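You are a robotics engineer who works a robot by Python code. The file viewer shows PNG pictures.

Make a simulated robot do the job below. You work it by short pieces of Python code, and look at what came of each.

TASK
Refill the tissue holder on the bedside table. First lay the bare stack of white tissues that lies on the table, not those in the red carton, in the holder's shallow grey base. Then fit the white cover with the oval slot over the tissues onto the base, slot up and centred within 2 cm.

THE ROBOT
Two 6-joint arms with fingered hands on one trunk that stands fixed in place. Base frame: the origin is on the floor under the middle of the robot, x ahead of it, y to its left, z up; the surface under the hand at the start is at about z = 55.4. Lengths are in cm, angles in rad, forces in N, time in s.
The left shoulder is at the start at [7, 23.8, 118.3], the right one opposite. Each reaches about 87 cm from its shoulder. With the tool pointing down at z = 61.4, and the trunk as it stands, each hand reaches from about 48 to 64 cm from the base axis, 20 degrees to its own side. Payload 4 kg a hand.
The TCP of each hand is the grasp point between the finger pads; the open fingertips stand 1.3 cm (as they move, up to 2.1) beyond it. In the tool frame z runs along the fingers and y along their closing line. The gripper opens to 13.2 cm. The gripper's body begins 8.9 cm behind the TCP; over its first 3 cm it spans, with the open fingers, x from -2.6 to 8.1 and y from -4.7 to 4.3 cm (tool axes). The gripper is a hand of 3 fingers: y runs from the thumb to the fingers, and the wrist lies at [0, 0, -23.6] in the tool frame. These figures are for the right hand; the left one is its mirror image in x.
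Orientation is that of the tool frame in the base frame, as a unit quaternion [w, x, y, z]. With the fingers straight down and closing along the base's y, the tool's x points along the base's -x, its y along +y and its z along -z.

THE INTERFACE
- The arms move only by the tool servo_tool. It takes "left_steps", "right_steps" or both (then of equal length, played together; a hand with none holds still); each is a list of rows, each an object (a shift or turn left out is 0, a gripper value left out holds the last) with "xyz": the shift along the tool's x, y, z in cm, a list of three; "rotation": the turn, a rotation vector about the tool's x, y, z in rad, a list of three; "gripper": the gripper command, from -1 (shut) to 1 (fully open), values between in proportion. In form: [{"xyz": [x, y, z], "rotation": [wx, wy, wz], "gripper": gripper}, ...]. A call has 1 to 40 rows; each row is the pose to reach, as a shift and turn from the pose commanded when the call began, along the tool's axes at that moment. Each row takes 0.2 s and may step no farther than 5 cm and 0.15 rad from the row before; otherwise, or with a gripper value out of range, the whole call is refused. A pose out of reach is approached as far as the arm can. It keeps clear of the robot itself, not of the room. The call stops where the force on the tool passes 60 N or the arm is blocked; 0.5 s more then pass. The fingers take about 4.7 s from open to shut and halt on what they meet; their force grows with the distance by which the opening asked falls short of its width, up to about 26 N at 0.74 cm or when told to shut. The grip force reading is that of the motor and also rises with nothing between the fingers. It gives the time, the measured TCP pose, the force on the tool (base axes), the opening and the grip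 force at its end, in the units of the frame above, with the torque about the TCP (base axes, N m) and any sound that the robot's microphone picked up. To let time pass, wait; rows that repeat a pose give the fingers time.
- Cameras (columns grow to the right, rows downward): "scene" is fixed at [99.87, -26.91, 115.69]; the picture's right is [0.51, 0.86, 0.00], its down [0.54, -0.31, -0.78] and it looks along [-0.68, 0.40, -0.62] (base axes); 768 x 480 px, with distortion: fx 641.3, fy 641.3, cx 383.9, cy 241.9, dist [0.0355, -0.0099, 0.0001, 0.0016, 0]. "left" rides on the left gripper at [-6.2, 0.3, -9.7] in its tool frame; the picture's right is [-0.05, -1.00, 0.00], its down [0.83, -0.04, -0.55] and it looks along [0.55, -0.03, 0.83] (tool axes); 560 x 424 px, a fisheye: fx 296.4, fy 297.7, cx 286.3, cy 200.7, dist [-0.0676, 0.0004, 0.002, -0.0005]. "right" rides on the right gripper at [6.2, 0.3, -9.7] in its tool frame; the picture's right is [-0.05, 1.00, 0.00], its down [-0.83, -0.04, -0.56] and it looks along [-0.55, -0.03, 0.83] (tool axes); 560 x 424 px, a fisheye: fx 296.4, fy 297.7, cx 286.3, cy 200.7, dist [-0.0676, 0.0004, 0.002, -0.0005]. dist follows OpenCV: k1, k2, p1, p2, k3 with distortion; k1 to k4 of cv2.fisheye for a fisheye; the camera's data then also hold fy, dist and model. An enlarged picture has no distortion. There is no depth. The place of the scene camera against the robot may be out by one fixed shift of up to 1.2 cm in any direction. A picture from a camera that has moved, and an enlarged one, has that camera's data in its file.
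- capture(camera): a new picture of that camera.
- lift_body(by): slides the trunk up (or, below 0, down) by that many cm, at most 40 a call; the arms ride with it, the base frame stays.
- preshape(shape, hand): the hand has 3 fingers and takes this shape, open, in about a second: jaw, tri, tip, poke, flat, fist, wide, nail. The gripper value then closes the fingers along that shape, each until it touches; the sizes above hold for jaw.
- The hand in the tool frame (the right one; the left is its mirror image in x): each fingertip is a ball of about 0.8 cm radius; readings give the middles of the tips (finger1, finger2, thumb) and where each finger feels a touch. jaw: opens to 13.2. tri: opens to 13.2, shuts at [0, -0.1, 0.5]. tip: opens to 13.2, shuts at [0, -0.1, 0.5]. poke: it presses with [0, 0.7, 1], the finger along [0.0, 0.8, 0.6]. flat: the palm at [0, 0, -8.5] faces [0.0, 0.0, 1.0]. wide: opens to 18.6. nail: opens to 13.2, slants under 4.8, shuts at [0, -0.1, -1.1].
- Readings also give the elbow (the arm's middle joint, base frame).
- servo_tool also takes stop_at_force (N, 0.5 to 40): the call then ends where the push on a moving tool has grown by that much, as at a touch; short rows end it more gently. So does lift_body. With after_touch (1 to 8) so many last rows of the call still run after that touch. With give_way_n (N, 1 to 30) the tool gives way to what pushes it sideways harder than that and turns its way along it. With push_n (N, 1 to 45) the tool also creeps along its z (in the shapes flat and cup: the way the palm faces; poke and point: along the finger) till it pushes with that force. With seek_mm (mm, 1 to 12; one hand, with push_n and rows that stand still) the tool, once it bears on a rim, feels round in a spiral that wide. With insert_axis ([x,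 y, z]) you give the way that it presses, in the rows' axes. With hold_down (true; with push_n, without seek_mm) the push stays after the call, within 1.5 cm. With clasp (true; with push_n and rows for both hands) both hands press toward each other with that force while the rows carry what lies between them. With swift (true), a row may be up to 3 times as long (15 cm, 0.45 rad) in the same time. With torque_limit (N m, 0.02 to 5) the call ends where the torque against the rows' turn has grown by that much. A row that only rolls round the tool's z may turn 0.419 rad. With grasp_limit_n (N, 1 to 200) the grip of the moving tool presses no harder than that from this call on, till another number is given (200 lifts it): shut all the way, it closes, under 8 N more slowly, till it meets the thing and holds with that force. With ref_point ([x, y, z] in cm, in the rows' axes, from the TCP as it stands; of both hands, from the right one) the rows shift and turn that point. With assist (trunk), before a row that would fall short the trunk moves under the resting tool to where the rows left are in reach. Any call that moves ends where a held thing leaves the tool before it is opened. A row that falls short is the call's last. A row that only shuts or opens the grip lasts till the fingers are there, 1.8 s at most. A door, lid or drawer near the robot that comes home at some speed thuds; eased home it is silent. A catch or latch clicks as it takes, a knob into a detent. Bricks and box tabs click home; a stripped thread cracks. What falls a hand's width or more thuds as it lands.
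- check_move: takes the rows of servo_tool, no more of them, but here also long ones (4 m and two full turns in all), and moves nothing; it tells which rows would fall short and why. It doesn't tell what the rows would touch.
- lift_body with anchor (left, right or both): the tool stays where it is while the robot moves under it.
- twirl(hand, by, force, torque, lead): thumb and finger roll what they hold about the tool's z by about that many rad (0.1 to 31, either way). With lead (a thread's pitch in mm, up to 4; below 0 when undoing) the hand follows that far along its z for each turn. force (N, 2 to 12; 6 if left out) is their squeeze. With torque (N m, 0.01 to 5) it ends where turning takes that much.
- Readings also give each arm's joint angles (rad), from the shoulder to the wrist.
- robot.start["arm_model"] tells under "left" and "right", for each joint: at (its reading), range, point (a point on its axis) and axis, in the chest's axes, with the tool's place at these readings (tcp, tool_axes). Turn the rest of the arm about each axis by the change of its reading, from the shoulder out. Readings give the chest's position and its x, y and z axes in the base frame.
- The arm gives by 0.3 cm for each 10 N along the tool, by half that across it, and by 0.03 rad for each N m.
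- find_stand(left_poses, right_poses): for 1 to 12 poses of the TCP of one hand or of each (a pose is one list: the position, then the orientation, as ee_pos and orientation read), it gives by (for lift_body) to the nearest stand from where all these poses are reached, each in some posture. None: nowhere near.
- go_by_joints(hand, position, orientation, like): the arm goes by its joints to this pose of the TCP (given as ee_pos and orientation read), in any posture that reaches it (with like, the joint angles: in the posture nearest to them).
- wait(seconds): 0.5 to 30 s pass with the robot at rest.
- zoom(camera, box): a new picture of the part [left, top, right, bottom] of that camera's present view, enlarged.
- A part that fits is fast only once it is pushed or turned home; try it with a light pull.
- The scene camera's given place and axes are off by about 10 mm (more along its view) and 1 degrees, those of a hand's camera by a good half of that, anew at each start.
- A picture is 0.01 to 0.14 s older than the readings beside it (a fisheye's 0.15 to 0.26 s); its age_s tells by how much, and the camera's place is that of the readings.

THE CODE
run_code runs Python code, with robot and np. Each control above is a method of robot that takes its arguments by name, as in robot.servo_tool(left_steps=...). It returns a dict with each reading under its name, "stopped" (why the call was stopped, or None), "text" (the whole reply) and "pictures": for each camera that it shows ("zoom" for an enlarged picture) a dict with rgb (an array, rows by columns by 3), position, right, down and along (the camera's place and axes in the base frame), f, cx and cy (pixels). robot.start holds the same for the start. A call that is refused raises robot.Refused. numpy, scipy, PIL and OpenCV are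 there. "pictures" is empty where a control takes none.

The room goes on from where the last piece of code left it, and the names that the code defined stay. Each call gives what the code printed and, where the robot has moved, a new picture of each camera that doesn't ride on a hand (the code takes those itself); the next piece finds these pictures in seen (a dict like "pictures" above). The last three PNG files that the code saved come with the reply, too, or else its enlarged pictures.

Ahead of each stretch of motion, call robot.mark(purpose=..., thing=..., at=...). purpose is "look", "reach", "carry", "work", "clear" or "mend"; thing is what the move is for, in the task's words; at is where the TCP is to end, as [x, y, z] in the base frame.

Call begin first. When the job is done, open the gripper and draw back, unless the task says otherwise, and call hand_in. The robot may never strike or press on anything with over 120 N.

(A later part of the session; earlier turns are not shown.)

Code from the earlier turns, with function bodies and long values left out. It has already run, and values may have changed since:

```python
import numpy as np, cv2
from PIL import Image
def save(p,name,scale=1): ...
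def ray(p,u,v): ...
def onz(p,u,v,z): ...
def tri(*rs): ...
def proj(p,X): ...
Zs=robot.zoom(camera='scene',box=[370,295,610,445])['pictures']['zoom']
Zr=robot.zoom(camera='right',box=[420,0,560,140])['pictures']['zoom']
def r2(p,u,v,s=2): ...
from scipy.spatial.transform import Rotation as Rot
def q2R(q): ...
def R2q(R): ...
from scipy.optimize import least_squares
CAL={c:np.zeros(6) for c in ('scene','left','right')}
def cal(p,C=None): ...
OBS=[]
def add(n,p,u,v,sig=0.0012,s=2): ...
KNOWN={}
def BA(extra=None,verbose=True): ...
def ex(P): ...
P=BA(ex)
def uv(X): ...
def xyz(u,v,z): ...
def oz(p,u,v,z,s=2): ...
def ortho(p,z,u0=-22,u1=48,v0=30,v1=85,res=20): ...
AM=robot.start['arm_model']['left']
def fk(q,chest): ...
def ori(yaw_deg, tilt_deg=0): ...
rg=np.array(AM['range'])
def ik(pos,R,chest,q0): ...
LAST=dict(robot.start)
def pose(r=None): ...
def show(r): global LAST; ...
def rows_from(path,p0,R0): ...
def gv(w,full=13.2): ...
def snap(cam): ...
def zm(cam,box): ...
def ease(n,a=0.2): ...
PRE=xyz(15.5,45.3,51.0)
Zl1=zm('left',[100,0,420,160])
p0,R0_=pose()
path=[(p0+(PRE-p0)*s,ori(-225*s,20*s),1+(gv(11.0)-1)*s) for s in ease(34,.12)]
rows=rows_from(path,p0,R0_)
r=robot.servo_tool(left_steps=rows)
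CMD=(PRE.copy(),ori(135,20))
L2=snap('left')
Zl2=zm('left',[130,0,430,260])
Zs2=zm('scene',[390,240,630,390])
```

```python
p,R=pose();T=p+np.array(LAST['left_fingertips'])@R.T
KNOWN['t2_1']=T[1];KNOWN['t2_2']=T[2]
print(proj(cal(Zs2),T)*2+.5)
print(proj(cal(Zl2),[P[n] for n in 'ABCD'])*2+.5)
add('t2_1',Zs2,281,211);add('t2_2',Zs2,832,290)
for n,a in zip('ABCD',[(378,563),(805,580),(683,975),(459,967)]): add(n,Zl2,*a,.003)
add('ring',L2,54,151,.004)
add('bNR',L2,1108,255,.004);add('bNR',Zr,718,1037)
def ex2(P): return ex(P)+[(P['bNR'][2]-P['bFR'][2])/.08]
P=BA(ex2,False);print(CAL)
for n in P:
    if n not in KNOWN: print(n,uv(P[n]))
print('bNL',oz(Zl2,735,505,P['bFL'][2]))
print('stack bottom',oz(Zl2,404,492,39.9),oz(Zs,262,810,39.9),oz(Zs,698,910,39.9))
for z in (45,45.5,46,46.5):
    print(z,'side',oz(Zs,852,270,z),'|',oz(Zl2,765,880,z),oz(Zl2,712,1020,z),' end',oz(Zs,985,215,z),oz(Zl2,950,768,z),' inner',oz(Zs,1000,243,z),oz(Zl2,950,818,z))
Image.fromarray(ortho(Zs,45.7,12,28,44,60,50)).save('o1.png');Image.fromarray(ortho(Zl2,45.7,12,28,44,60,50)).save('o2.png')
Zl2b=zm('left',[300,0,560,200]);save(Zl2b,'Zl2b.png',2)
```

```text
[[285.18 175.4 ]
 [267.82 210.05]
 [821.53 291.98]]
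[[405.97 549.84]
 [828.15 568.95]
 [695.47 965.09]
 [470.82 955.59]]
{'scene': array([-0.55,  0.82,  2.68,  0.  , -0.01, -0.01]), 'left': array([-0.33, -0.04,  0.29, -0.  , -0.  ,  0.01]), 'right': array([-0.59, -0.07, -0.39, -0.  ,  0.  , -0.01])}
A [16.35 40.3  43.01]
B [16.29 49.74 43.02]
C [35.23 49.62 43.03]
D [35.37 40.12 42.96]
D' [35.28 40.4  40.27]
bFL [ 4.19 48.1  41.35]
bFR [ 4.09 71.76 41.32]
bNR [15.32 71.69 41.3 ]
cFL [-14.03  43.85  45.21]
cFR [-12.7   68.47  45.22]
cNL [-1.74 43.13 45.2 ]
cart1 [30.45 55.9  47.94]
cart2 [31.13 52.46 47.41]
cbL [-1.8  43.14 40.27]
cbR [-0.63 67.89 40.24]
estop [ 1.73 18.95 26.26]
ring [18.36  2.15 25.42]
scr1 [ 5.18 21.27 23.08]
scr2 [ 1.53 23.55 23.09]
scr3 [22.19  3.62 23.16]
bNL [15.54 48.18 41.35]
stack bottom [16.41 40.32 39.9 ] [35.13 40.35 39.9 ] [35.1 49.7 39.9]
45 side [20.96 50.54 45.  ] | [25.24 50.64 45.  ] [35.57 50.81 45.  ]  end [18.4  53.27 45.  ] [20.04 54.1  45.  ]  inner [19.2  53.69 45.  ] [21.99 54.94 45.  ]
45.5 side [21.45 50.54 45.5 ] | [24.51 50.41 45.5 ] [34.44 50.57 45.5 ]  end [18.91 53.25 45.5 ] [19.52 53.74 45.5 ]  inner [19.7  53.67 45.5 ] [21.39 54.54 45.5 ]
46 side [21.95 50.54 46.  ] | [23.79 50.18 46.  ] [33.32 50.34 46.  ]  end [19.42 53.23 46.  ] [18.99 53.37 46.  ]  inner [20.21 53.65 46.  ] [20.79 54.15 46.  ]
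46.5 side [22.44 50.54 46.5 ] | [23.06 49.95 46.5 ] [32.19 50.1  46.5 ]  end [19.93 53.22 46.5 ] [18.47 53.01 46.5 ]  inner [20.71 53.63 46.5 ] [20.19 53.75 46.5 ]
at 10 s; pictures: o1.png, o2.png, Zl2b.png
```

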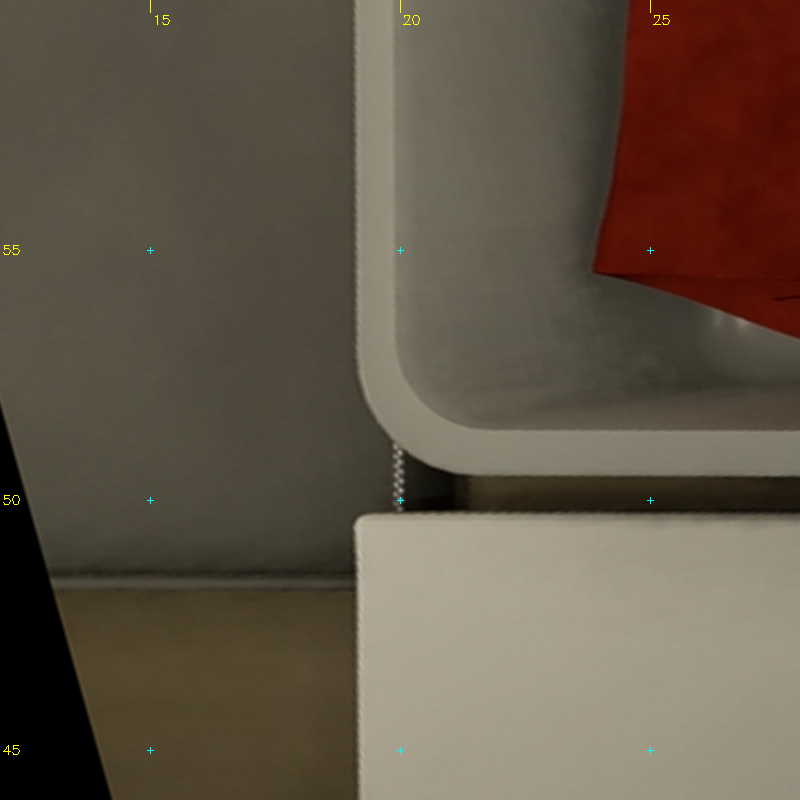

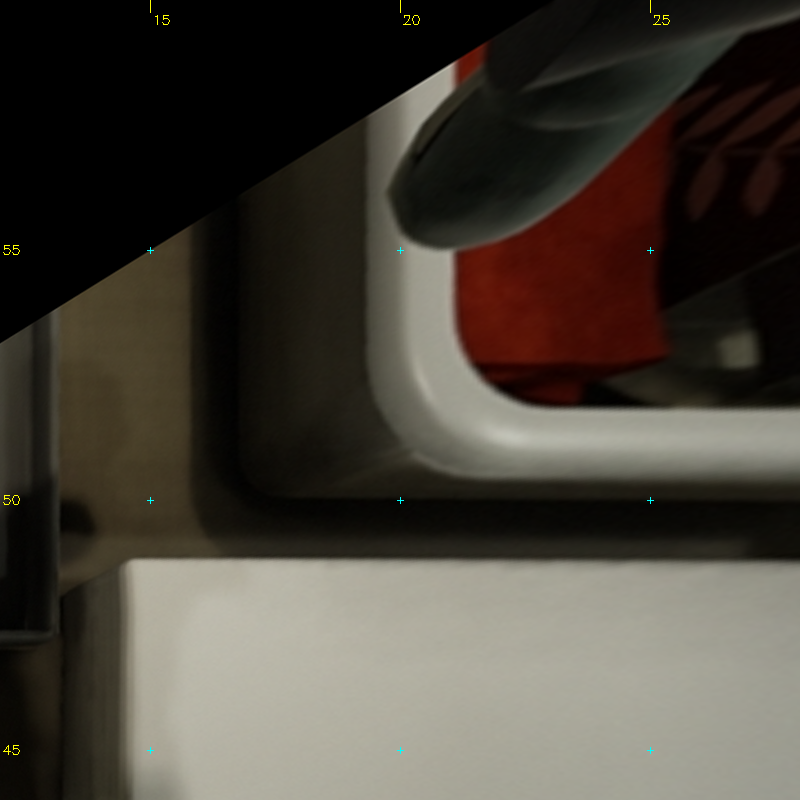

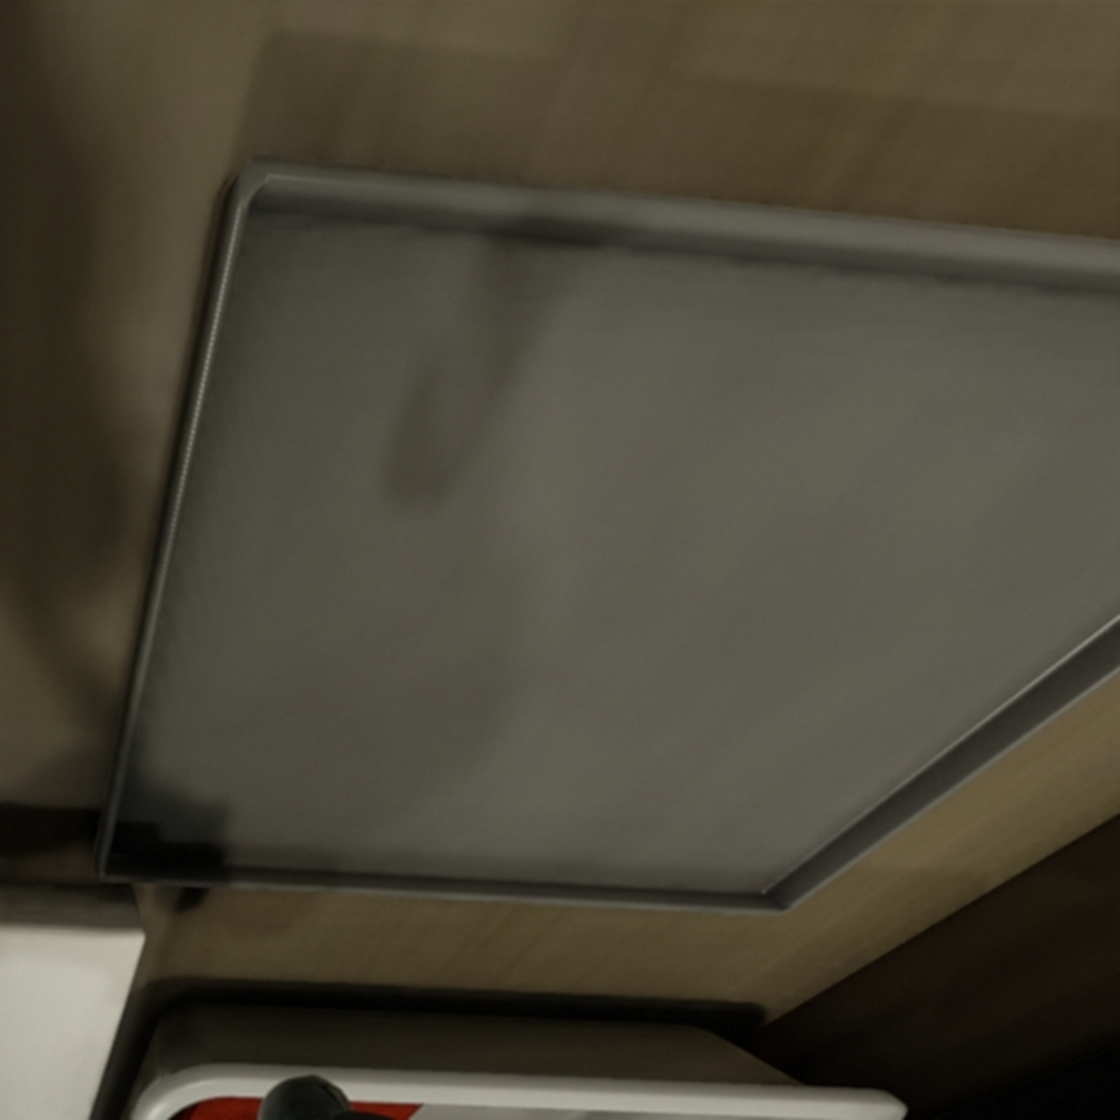

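```python
OBS[:]=[o for o in OBS if not (o[0] in('scr1','scr2') and o[1] is Zl1)]
add('bNR',Zl2b,788,914,.002);add('bFL',Zl2b,237,160,.008)
P=BA(ex2,False);print({c:(CAL[c][:3],np.degrees(CAL[c][3:])) for c in CAL})
for n in P:
    if n not in KNOWN: print(n,uv(P[n]))
print('bNL',oz(Zl2,735,505,P['bFL'][2]))
for z in (45,45.5,46,46.5):
    print(z,'side',oz(Zs,852,270,z),'|',oz(Zl2,765,880,z),' end',oz(Zs,985,215,z),oz(Zl2,950,768,z),' inner',oz(Zs,1000,243,z),oz(Zl2,950,818,z))
a,b,c,d=[uv(P[n]) for n in 'ABCD']
ztop=np.mean([a[2],b[2]]);vm=(a[1]+b[1])/2*.83+(c[1]+d[1])/2*.17;ue=(a[0]+b[0])/2
G=xyz(ue+3.0,vm,ztop-1.08+0.42);print('G',uv(G))
assert np.linalg.norm(uv(G)-[19.33,45.0,42.36])<0.5
robot.mark(purpose='reach',thing='bare stack of white tissues',at=[float(x) for x in G])
def go(path,**kw):
    global CMD
    r=robot.servo_tool(left_steps=rows_from(path,*CMD),**kw);show(r)
    CMD=(path[-1][0].copy(),path[-1][1].copy()) if r['stopped'] is None else pose(r)
    return r
path=[(PRE+(G-PRE)*s,ori(135-.45*s,20),None) for s in ease(14,.2)]
r=go(path,stop_at_force=3)
L3=snap('left');Zs3=zm('scene',[390,240,630,390]);save(L3,'L3.png',2);save(Zs3,'Zs3.png',2)
```

```text
{'scene': (array([-0.07,  0.83,  2.36]), array([ 0.29, -0.69, -0.7 ])), 'left': (array([-0.36, -0.01,  0.37]), array([-0.06,  0.12,  0.45])), 'right': (array([-0.63, -0.16, -0.43]), array([-0.36,  0.16, -0.57]))}
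A [16.43 40.31 42.98]
B [16.34 49.75 42.99]
C [35.28 49.7  43.  ]
D [35.42 40.19 42.93]
D' [35.39 40.43 40.33]
bFL [ 4.19 48.08 41.32]
bFR [ 4.17 71.75 41.34]
bNR [15.4  71.76 41.36]
cFL [-14.04  43.79  45.15]
cFR [-12.77  68.42  45.16]
cNL [-1.75 43.09 45.14]
cart1 [30.48 55.97 47.92]
cart2 [31.16 52.53 47.39]
cbL [-1.77 43.12 40.21]
cbR [-0.59 67.89 40.19]
estop [ 1.88 18.9  26.26]
ring [18.59  2.22 25.44]
scr1 [ 7.24 21.33 25.32]
scr2 [ 3.63 23.53 25.33]
scr3 [23.46  4.24 25.38]
bNL [15.59 48.19 41.32]
45 side [21.02 50.56 45.  ] | [25.22 50.66 45.  ]  end [18.46 53.29 45.  ] [20.04 54.09 45.  ]  inner [19.26 53.71 45.  ] [21.97 54.93 45.  ]
45.5 side [21.51 50.56 45.5 ] | [24.5  50.43 45.5 ]  end [18.97 53.28 45.5 ] [19.52 53.73 45.5 ]  inner [19.77 53.69 45.5 ] [21.38 54.53 45.5 ]
46 side [22.   50.57 46.  ] | [23.77 50.19 46.  ]  end [19.48 53.26 46.  ] [19.   53.36 46.  ]  inner [20.27 53.68 46.  ] [20.78 54.14 46.  ]
46.5 side [22.5  50.57 46.5 ] | [23.05 49.96 46.5 ]  end [19.99 53.24 46.5 ] [18.48 53.   46.5 ]  inner [20.77 53.66 46.5 ] [20.18 53.74 46.5 ]
G [19.38 45.02 42.32]
stopped None t 14.3 uvz [19.47 45.16 42.41] 
 axes [[0.94, -0.009, 0.34], [-0.009, -1.0, 0.001], [0.34, -0.004, -0.94]] 
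 F [0.3, 0.2, 0.6] T [0.0, -0.01, 0.03] w 11.05 gf 0.0
 tips [[18.48, 38.82, 41.58], [20.72, 38.82, 42.36], [19.69, 51.57, 42.04]] tool [[-1.16, 6.34, 0.47], [1.21, 6.32, 0.49], [0.02, -6.42, 0.4]] 
 q [-0.012, 0.005, 0.0, 1.374, 0.278, -1.124, -2.454]
  left joints allow a turn about the tool's z of [0.524, -5.411]
at 14 s; pictures: scene, L3.png, Zs3.png
```

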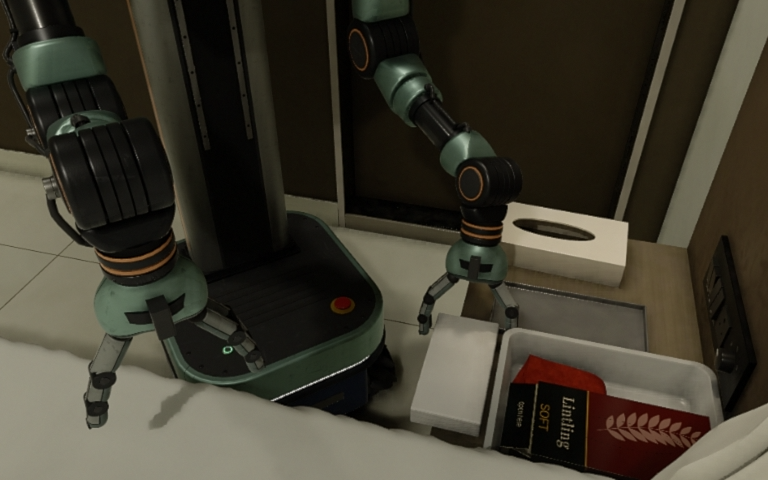

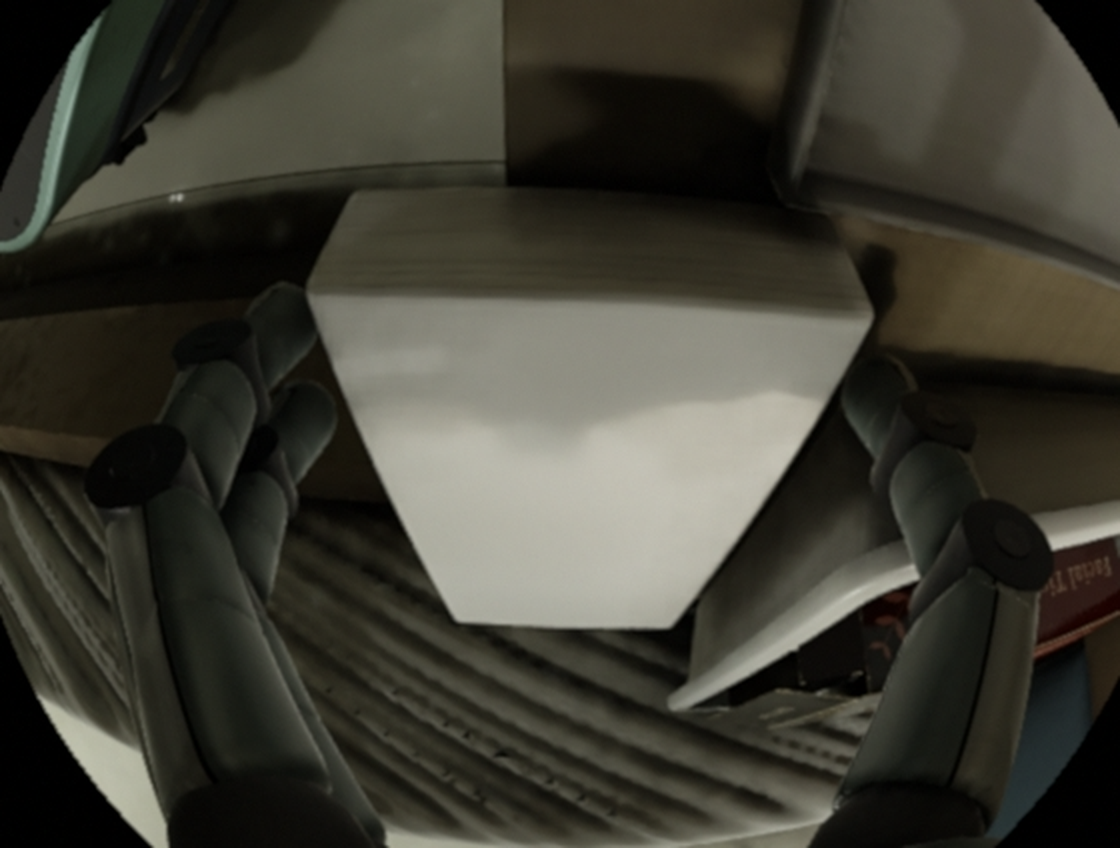

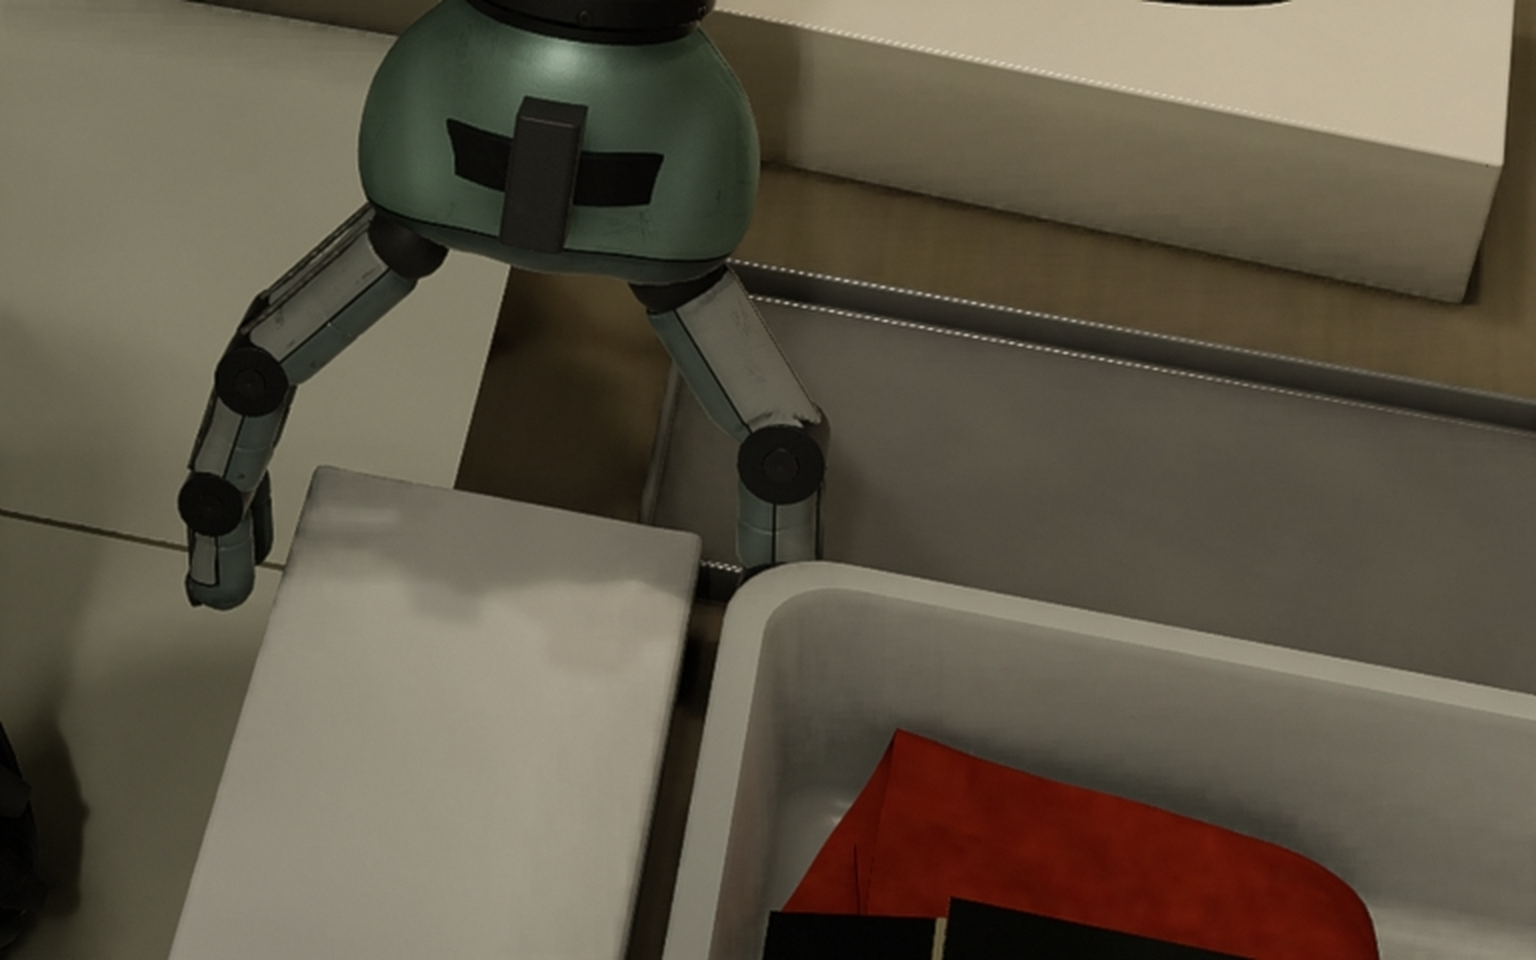

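```python
print(proj(cal(L3),[P[n] for n in 'ABCD'])*2+.5)
p,R=pose();T=p+np.array(LAST['left_fingertips'])@R.T
KNOWN['t3_1']=T[1];add('t3_1',Zs3,221,579)
for n,a in zip('ABCD',[(305,294),(876,317),(673,629),(456,622)]): add(n,L3,*a,.004)
add('bNL',Zl2,735,505,.004);add('bNL',L3,783,205,.008)
def ex3(P): return ex2(P)+[(P['bNL'][2]-P['bFL'][2])/.08]
P=BA(ex3,False)
for n in ['A','B','C','D','bFL','bFR','bNL','bNR','cbL','cbR']: print(n,uv(P[n]))
assert P['A'][2]>42.8
F0=np.array(LAST['left_wrist_force'])
Gc=CMD[0]+xyz(0,-0.15,-0.05)
r=go([(Gc,CMD[1],gv(8.4))]*7,grasp_limit_n=18)
L4=snap('left');save(L4,'L4.png',2)
```

```text
[[288.03 300.8 ]
 [876.89 319.06]
 [668.87 632.03]
 [448.52 625.79]]
A [16.47 40.41 42.86]
B [16.39 49.76 42.9 ]
C [35.32 49.8  42.9 ]
D [35.47 40.28 42.81]
bFL [ 4.23 48.12 41.25]
bFR [ 4.17 71.83 41.27]
bNL [15.58 48.17 41.25]
bNR [15.36 71.95 41.29]
cbL [-1.75 43.14 40.1 ]
cbR [-0.61 67.97 40.1 ]
stopped None t 16.2 uvz [19.44 44.89 42.31] 
 axes [[0.94, -0.009, 0.34], [-0.009, -1.0, 0.001], [0.34, -0.004, -0.94]] 
 F [-0.4, -0.5, 1.1] T [0.02, 0.01, -0.05] w 7.74 gf 0.9
 tips [[18.45, 40.43, 41.49], [20.69, 40.34, 42.25], [19.63, 50.34, 41.9]] tool [[-1.17, 4.47, 0.45], [1.2, 4.54, 0.5], [-0.01, -5.45, 0.43]] 
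 q [-0.016, 0.002, 0.0, 1.375, 0.274, -1.122, -2.454]
  left_mean force [-0.68, -0.3, 1.4]
  right_mean force [0.26, 0.23, -0.01]
  left joints allow a turn about the tool's z of [0.524, -5.411]
at 16 s; pictures: scene, L4.png
```

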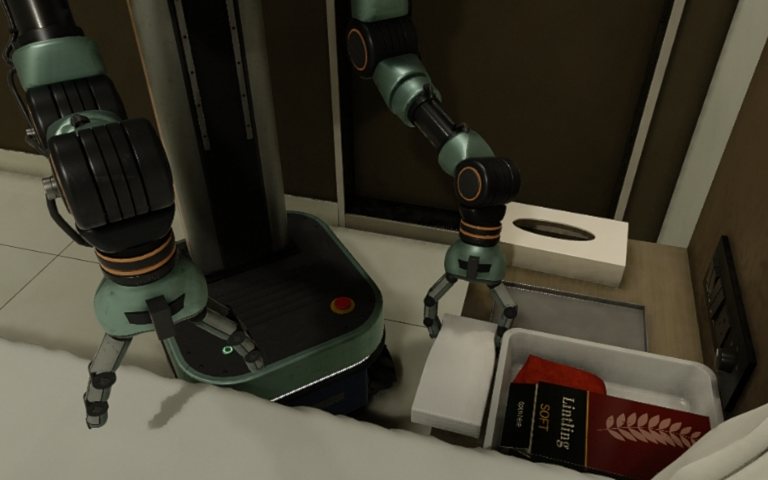

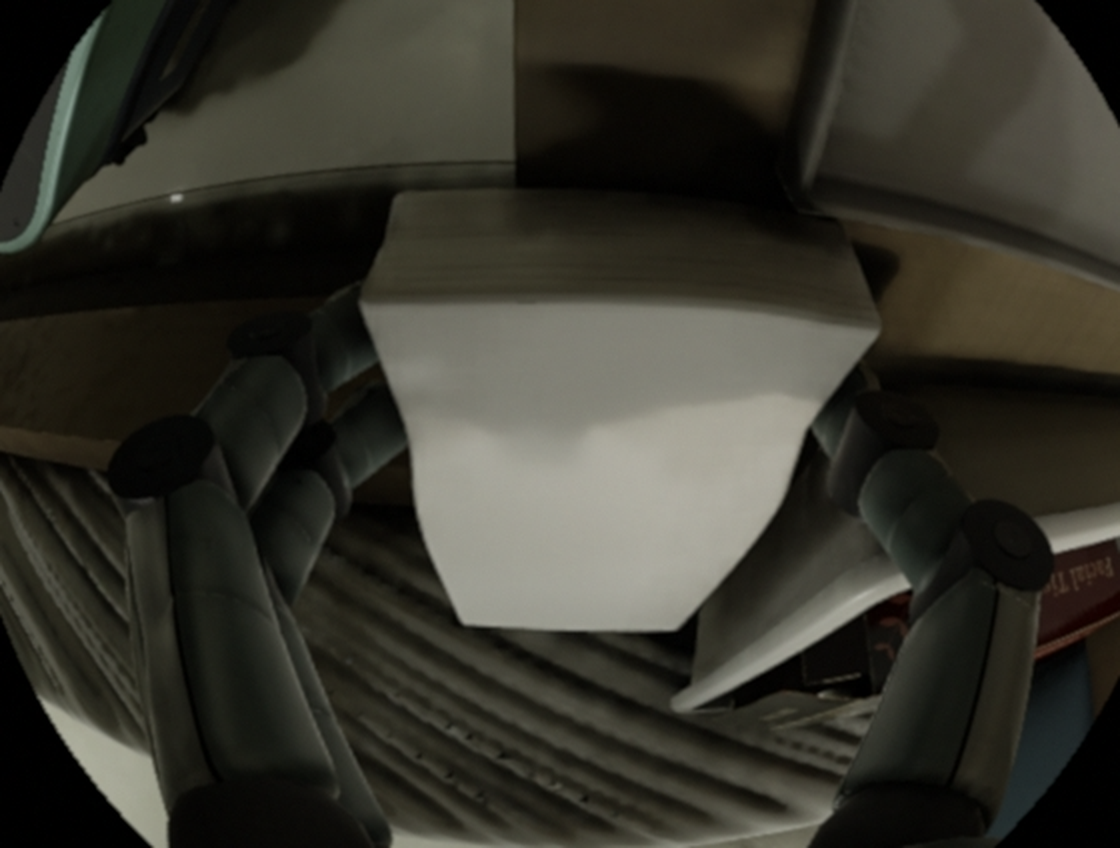

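```python
print(LAST['text'])
r=robot.wait(seconds=0.5);show(r)
Zs4=zm('scene',[390,280,582,440]);save(Zs4,'Zs4.png',2)
Zr4=zm('right',[470,0,560,120]);save(Zr4,'Zr4.png',2)
```

```text
time_s: 16.2
left_ee_pos: [45.49, 18.0, 42.31]
left_orientation: [0.067, 0.908, -0.381, 0.159]
left_wrist_force: [-0.4, -0.5, 1.1]
left_mean force: [-0.68, -0.3, 1.4]
left_ft_torque: [0.02, 0.01, -0.05]
left_width: 7.74
left_gripper_force: 0.9
left_shape: jaw
left_fingertips: [[-1.17, 4.47, 0.45], [1.2, 4.54, 0.5], [-0.01, -5.45, 0.43]]
left_joint angles: [-0.016, 0.002, 0.0, 1.375, 0.274, -1.122, -2.454]
left_elbow: [9.5, 23.62, 74.05]
right_ee_pos: [54.39, -23.76, 65.29]
right_orientation: [-0.001, 0.0, 1.0, 0.0]
right_wrist_force: [0.3, -0.1, -0.2]
right_mean force: [0.26, 0.23, -0.01]
right_ft_torque: [0.0, 0.01, -0.03]
right_width: 13.19
right_gripper_force: 0.0
right_shape: jaw
right_fingertips: [[1.21, 7.37, 0.51], [-1.19, 7.42, 0.46], [0.01, -7.44, 0.46]]
right_joint angles: [0.468, 0.0, 0.0, 1.518, -0.002, -1.986, -1.571]
right_elbow: [23.98, -23.85, 79.2]
left joints allow a turn about the tool's z of: [0.524, -5.411]
trunk travel left (down, up): [-50.9, 43.1]
chest position: [0.12, -0.03, 106.27]
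chest axes: [[1.0, 0.0, -0.0021], [0.0, 1.0, 0.0001], [0.0021, -0.0001, 1.0]]
stopped None t 16.7 uvz [19.44 44.91 42.32] 
 axes [[0.94, -0.009, 0.34], [-0.009, -1.0, 0.001], [0.34, -0.004, -0.94]] 
 F [0.0, -0.6, 1.9] T [-0.01, -0.02, 0.02] w 7.86 gf 0.9
 tips [[18.5, 40.21, 41.49], [20.69, 40.36, 42.26], [19.61, 50.42, 41.96]] tool [[-1.13, 4.71, 0.48], [1.2, 4.54, 0.5], [-0.01, -5.51, 0.38]] 
 q [-0.016, 0.002, 0.0, 1.375, 0.274, -1.122, -2.454]
  left_mean force [-0.48, -0.35, 1.66]
  right_mean force [0.18, 0.18, 0.22]
at 17 s; pictures: scene, Zs4.png, Zr4.png
```

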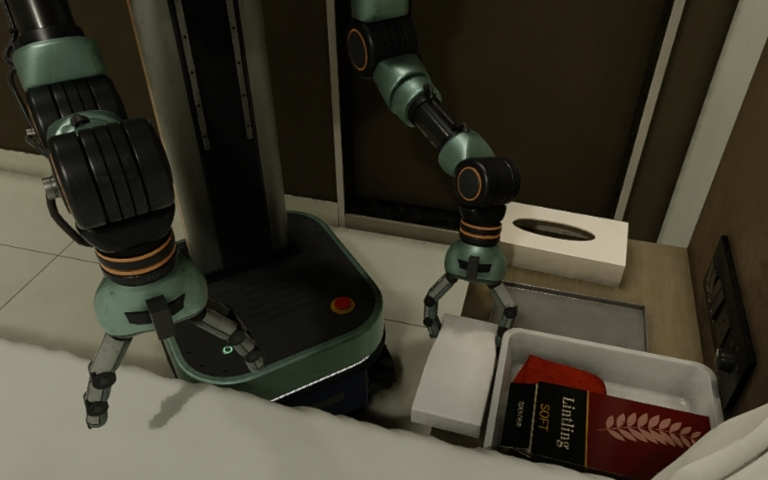

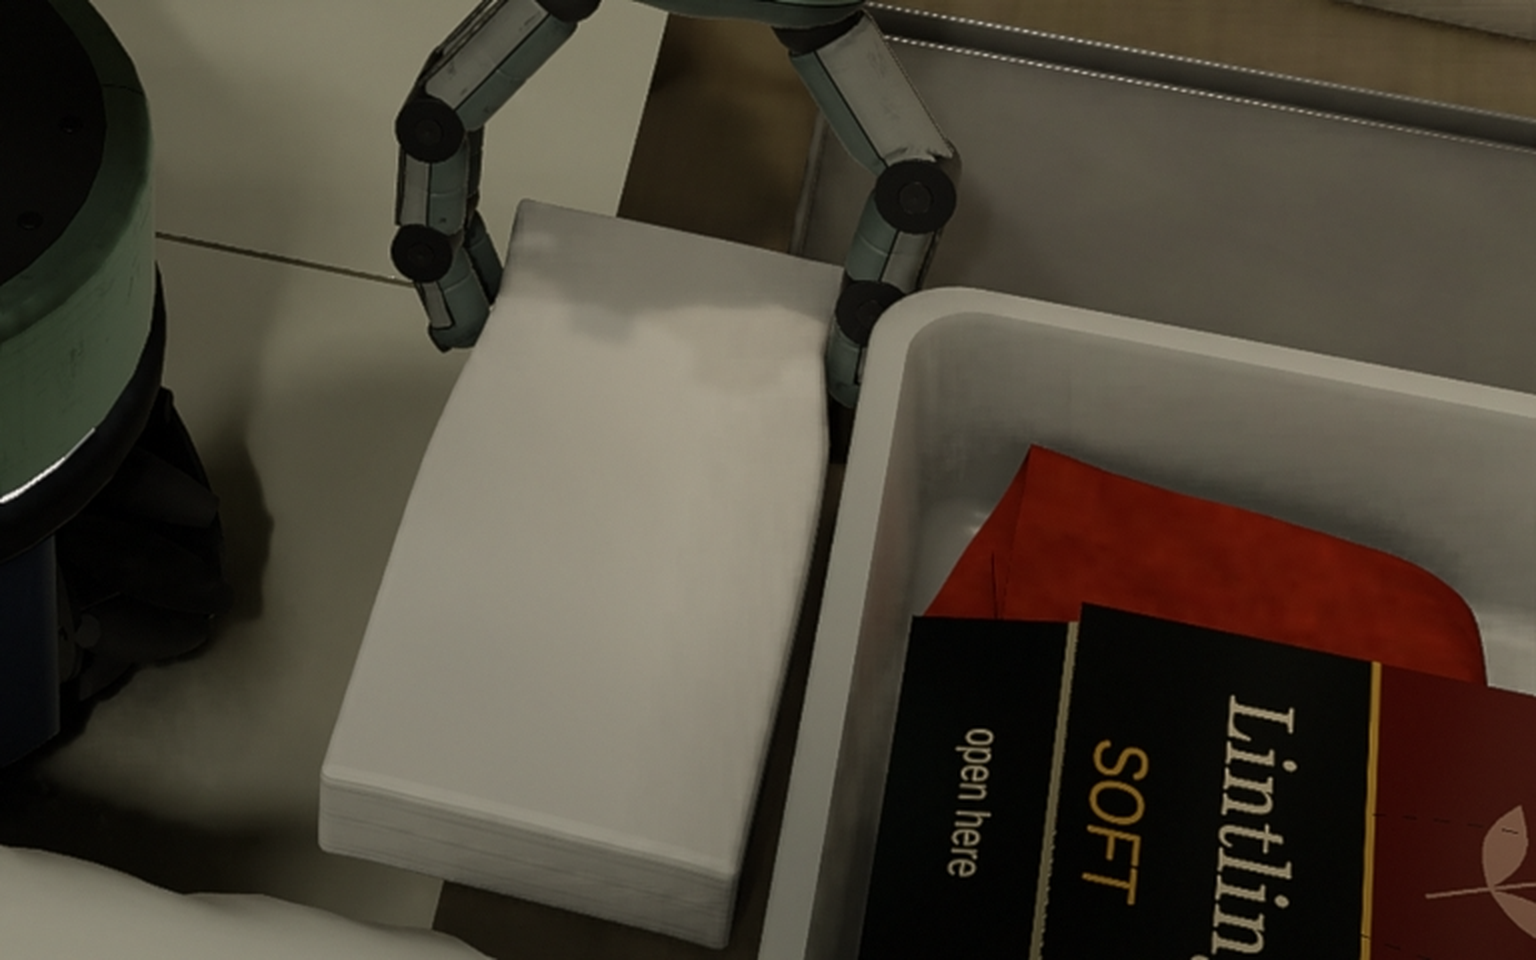

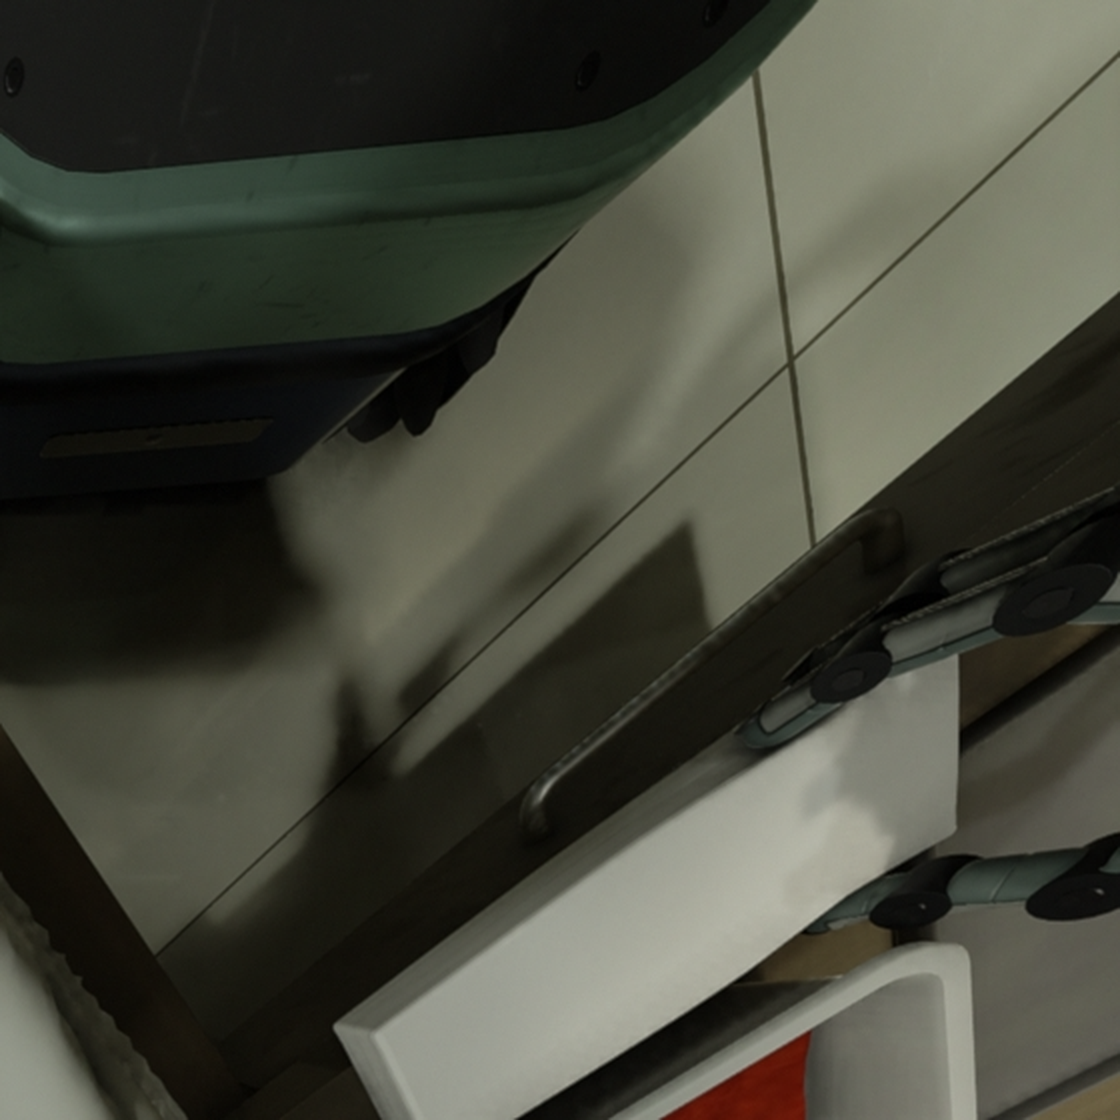

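```python
r=go([(CMD[0],CMD[1],gv(7.2))]*3,grasp_limit_n=10)
L5=snap('left');save(L5,'L5.png',2)
Zs5=zm('scene',[390,280,582,440]);save(Zs5,'Zs5.png',2)
```

```text
stopped None t 17.6 uvz [19.44 44.94 42.36] 
 axes [[0.94, -0.009, 0.342], [-0.009, -1.0, -0.0], [0.342, -0.003, -0.94]] 
 F [-0.4, 0.8, 2.3] T [0.02, -0.01, -0.04] w 7.47 gf 9.8
 tips [[18.42, 40.49, 41.46], [20.73, 40.6, 42.33], [19.66, 50.1, 42.01]] tool [[-1.23, 4.46, 0.51], [1.24, 4.32, 0.48], [0.04, -5.17, 0.39]] 
 q [-0.016, 0.002, 0.0, 1.377, 0.274, -1.122, -2.454]
  left_mean force [-0.3, -0.02, 1.85]
  right_mean force [0.19, 0.09, -0.08]
  left joints allow a turn about the tool's z of [0.524, -5.411]
at 18 s; pictures: scene, L5.png, Zs5.png
```

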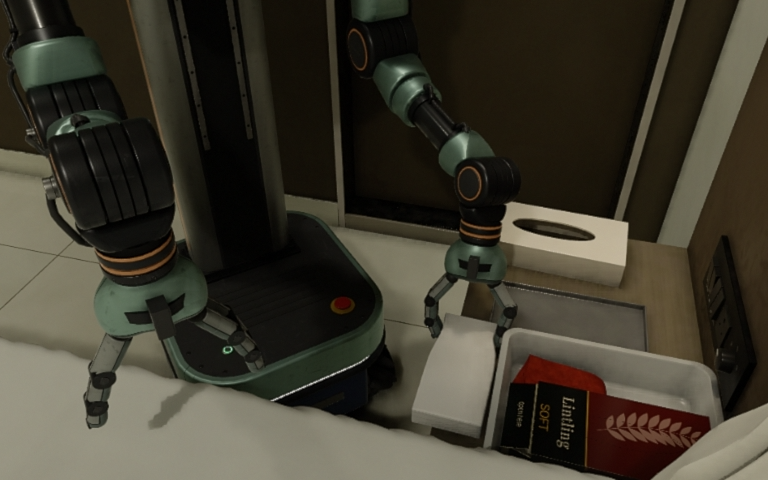

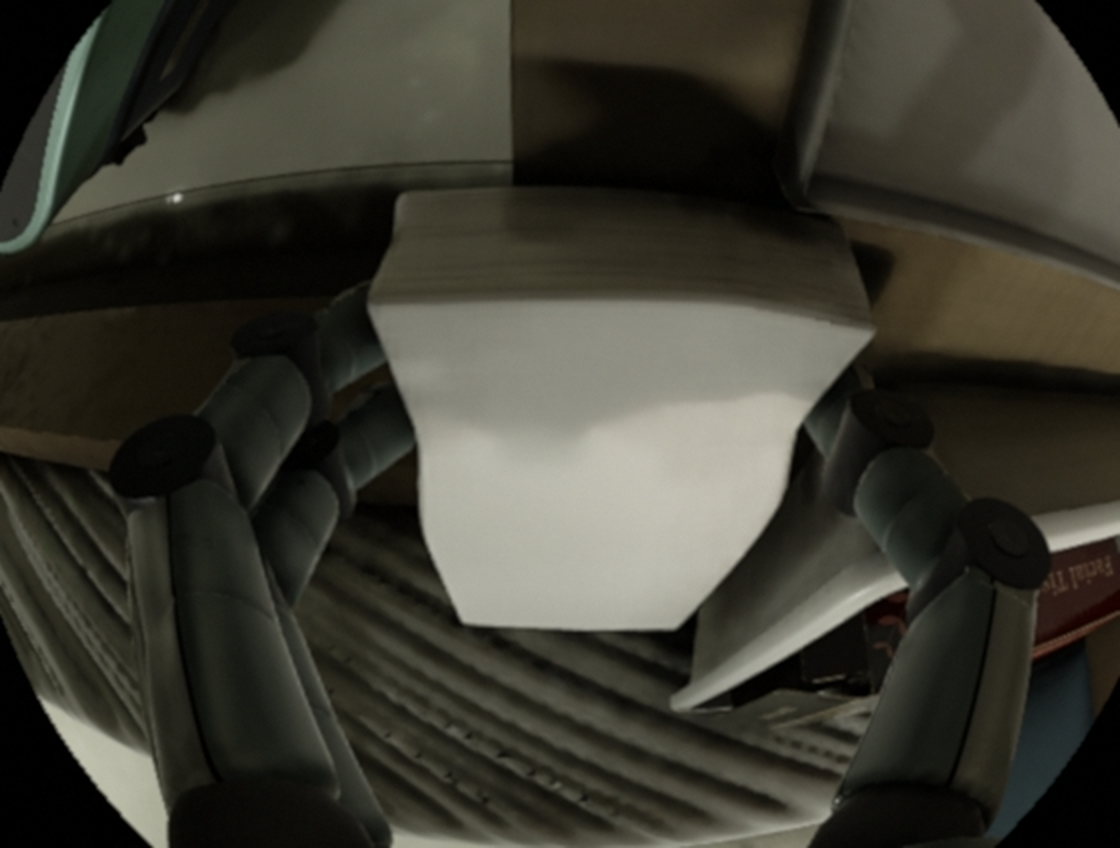

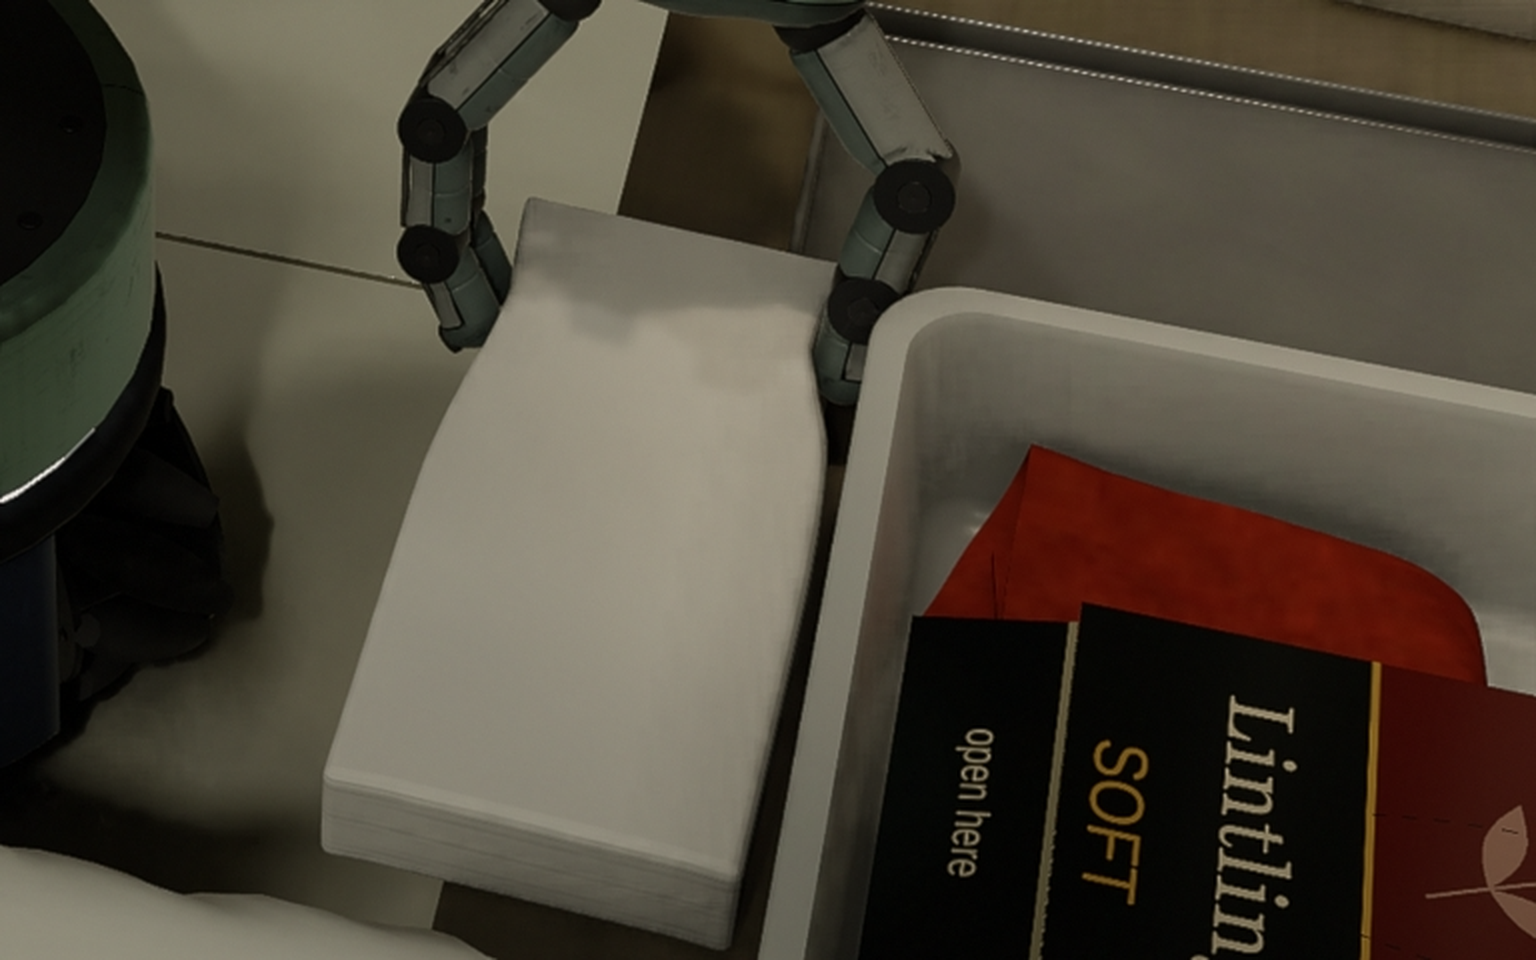

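```python
robot.mark(purpose='carry',thing='bare stack of white tissues',at=[float(x) for x in xyz(10.0,53.5,42.8)])
p0,Rc=CMD
r=go([(p0+xyz(-1.0*s**1.3,0,3.0*s),Rc,None) for s in ease(6,.3)])
L6=snap('left');save(L6,'L6.png',2)
Zs6=zm('scene',[390,280,582,440]);save(Zs6,'Zs6.png',2)
Zr6=zm('right',[470,0,560,190]);save(Zr6,'Zr6.png',2)
```

```text
stopped None t 19.3 uvz [18.41 44.96 45.26] 
 axes [[0.94, -0.009, 0.34], [-0.009, -1.0, 0.001], [0.34, -0.004, -0.94]] 
 F [0.3, -0.1, -0.6] T [0.03, -0.01, -0.02] w 7.42 gf 8.6
 tips [[17.46, 40.65, 44.42], [19.66, 40.79, 45.11], [18.55, 50.0, 44.85]] tool [[-1.14, 4.32, 0.48], [1.17, 4.16, 0.58], [-0.05, -5.04, 0.42]] 
 q [-0.065, 0.019, 0.0, 1.52, 0.281, -1.216, -2.426]
  left joints allow a turn about the tool's z of [0.524, -5.411]
at 19 s; pictures: scene, L6.png, Zs6.png, Zr6.png
```

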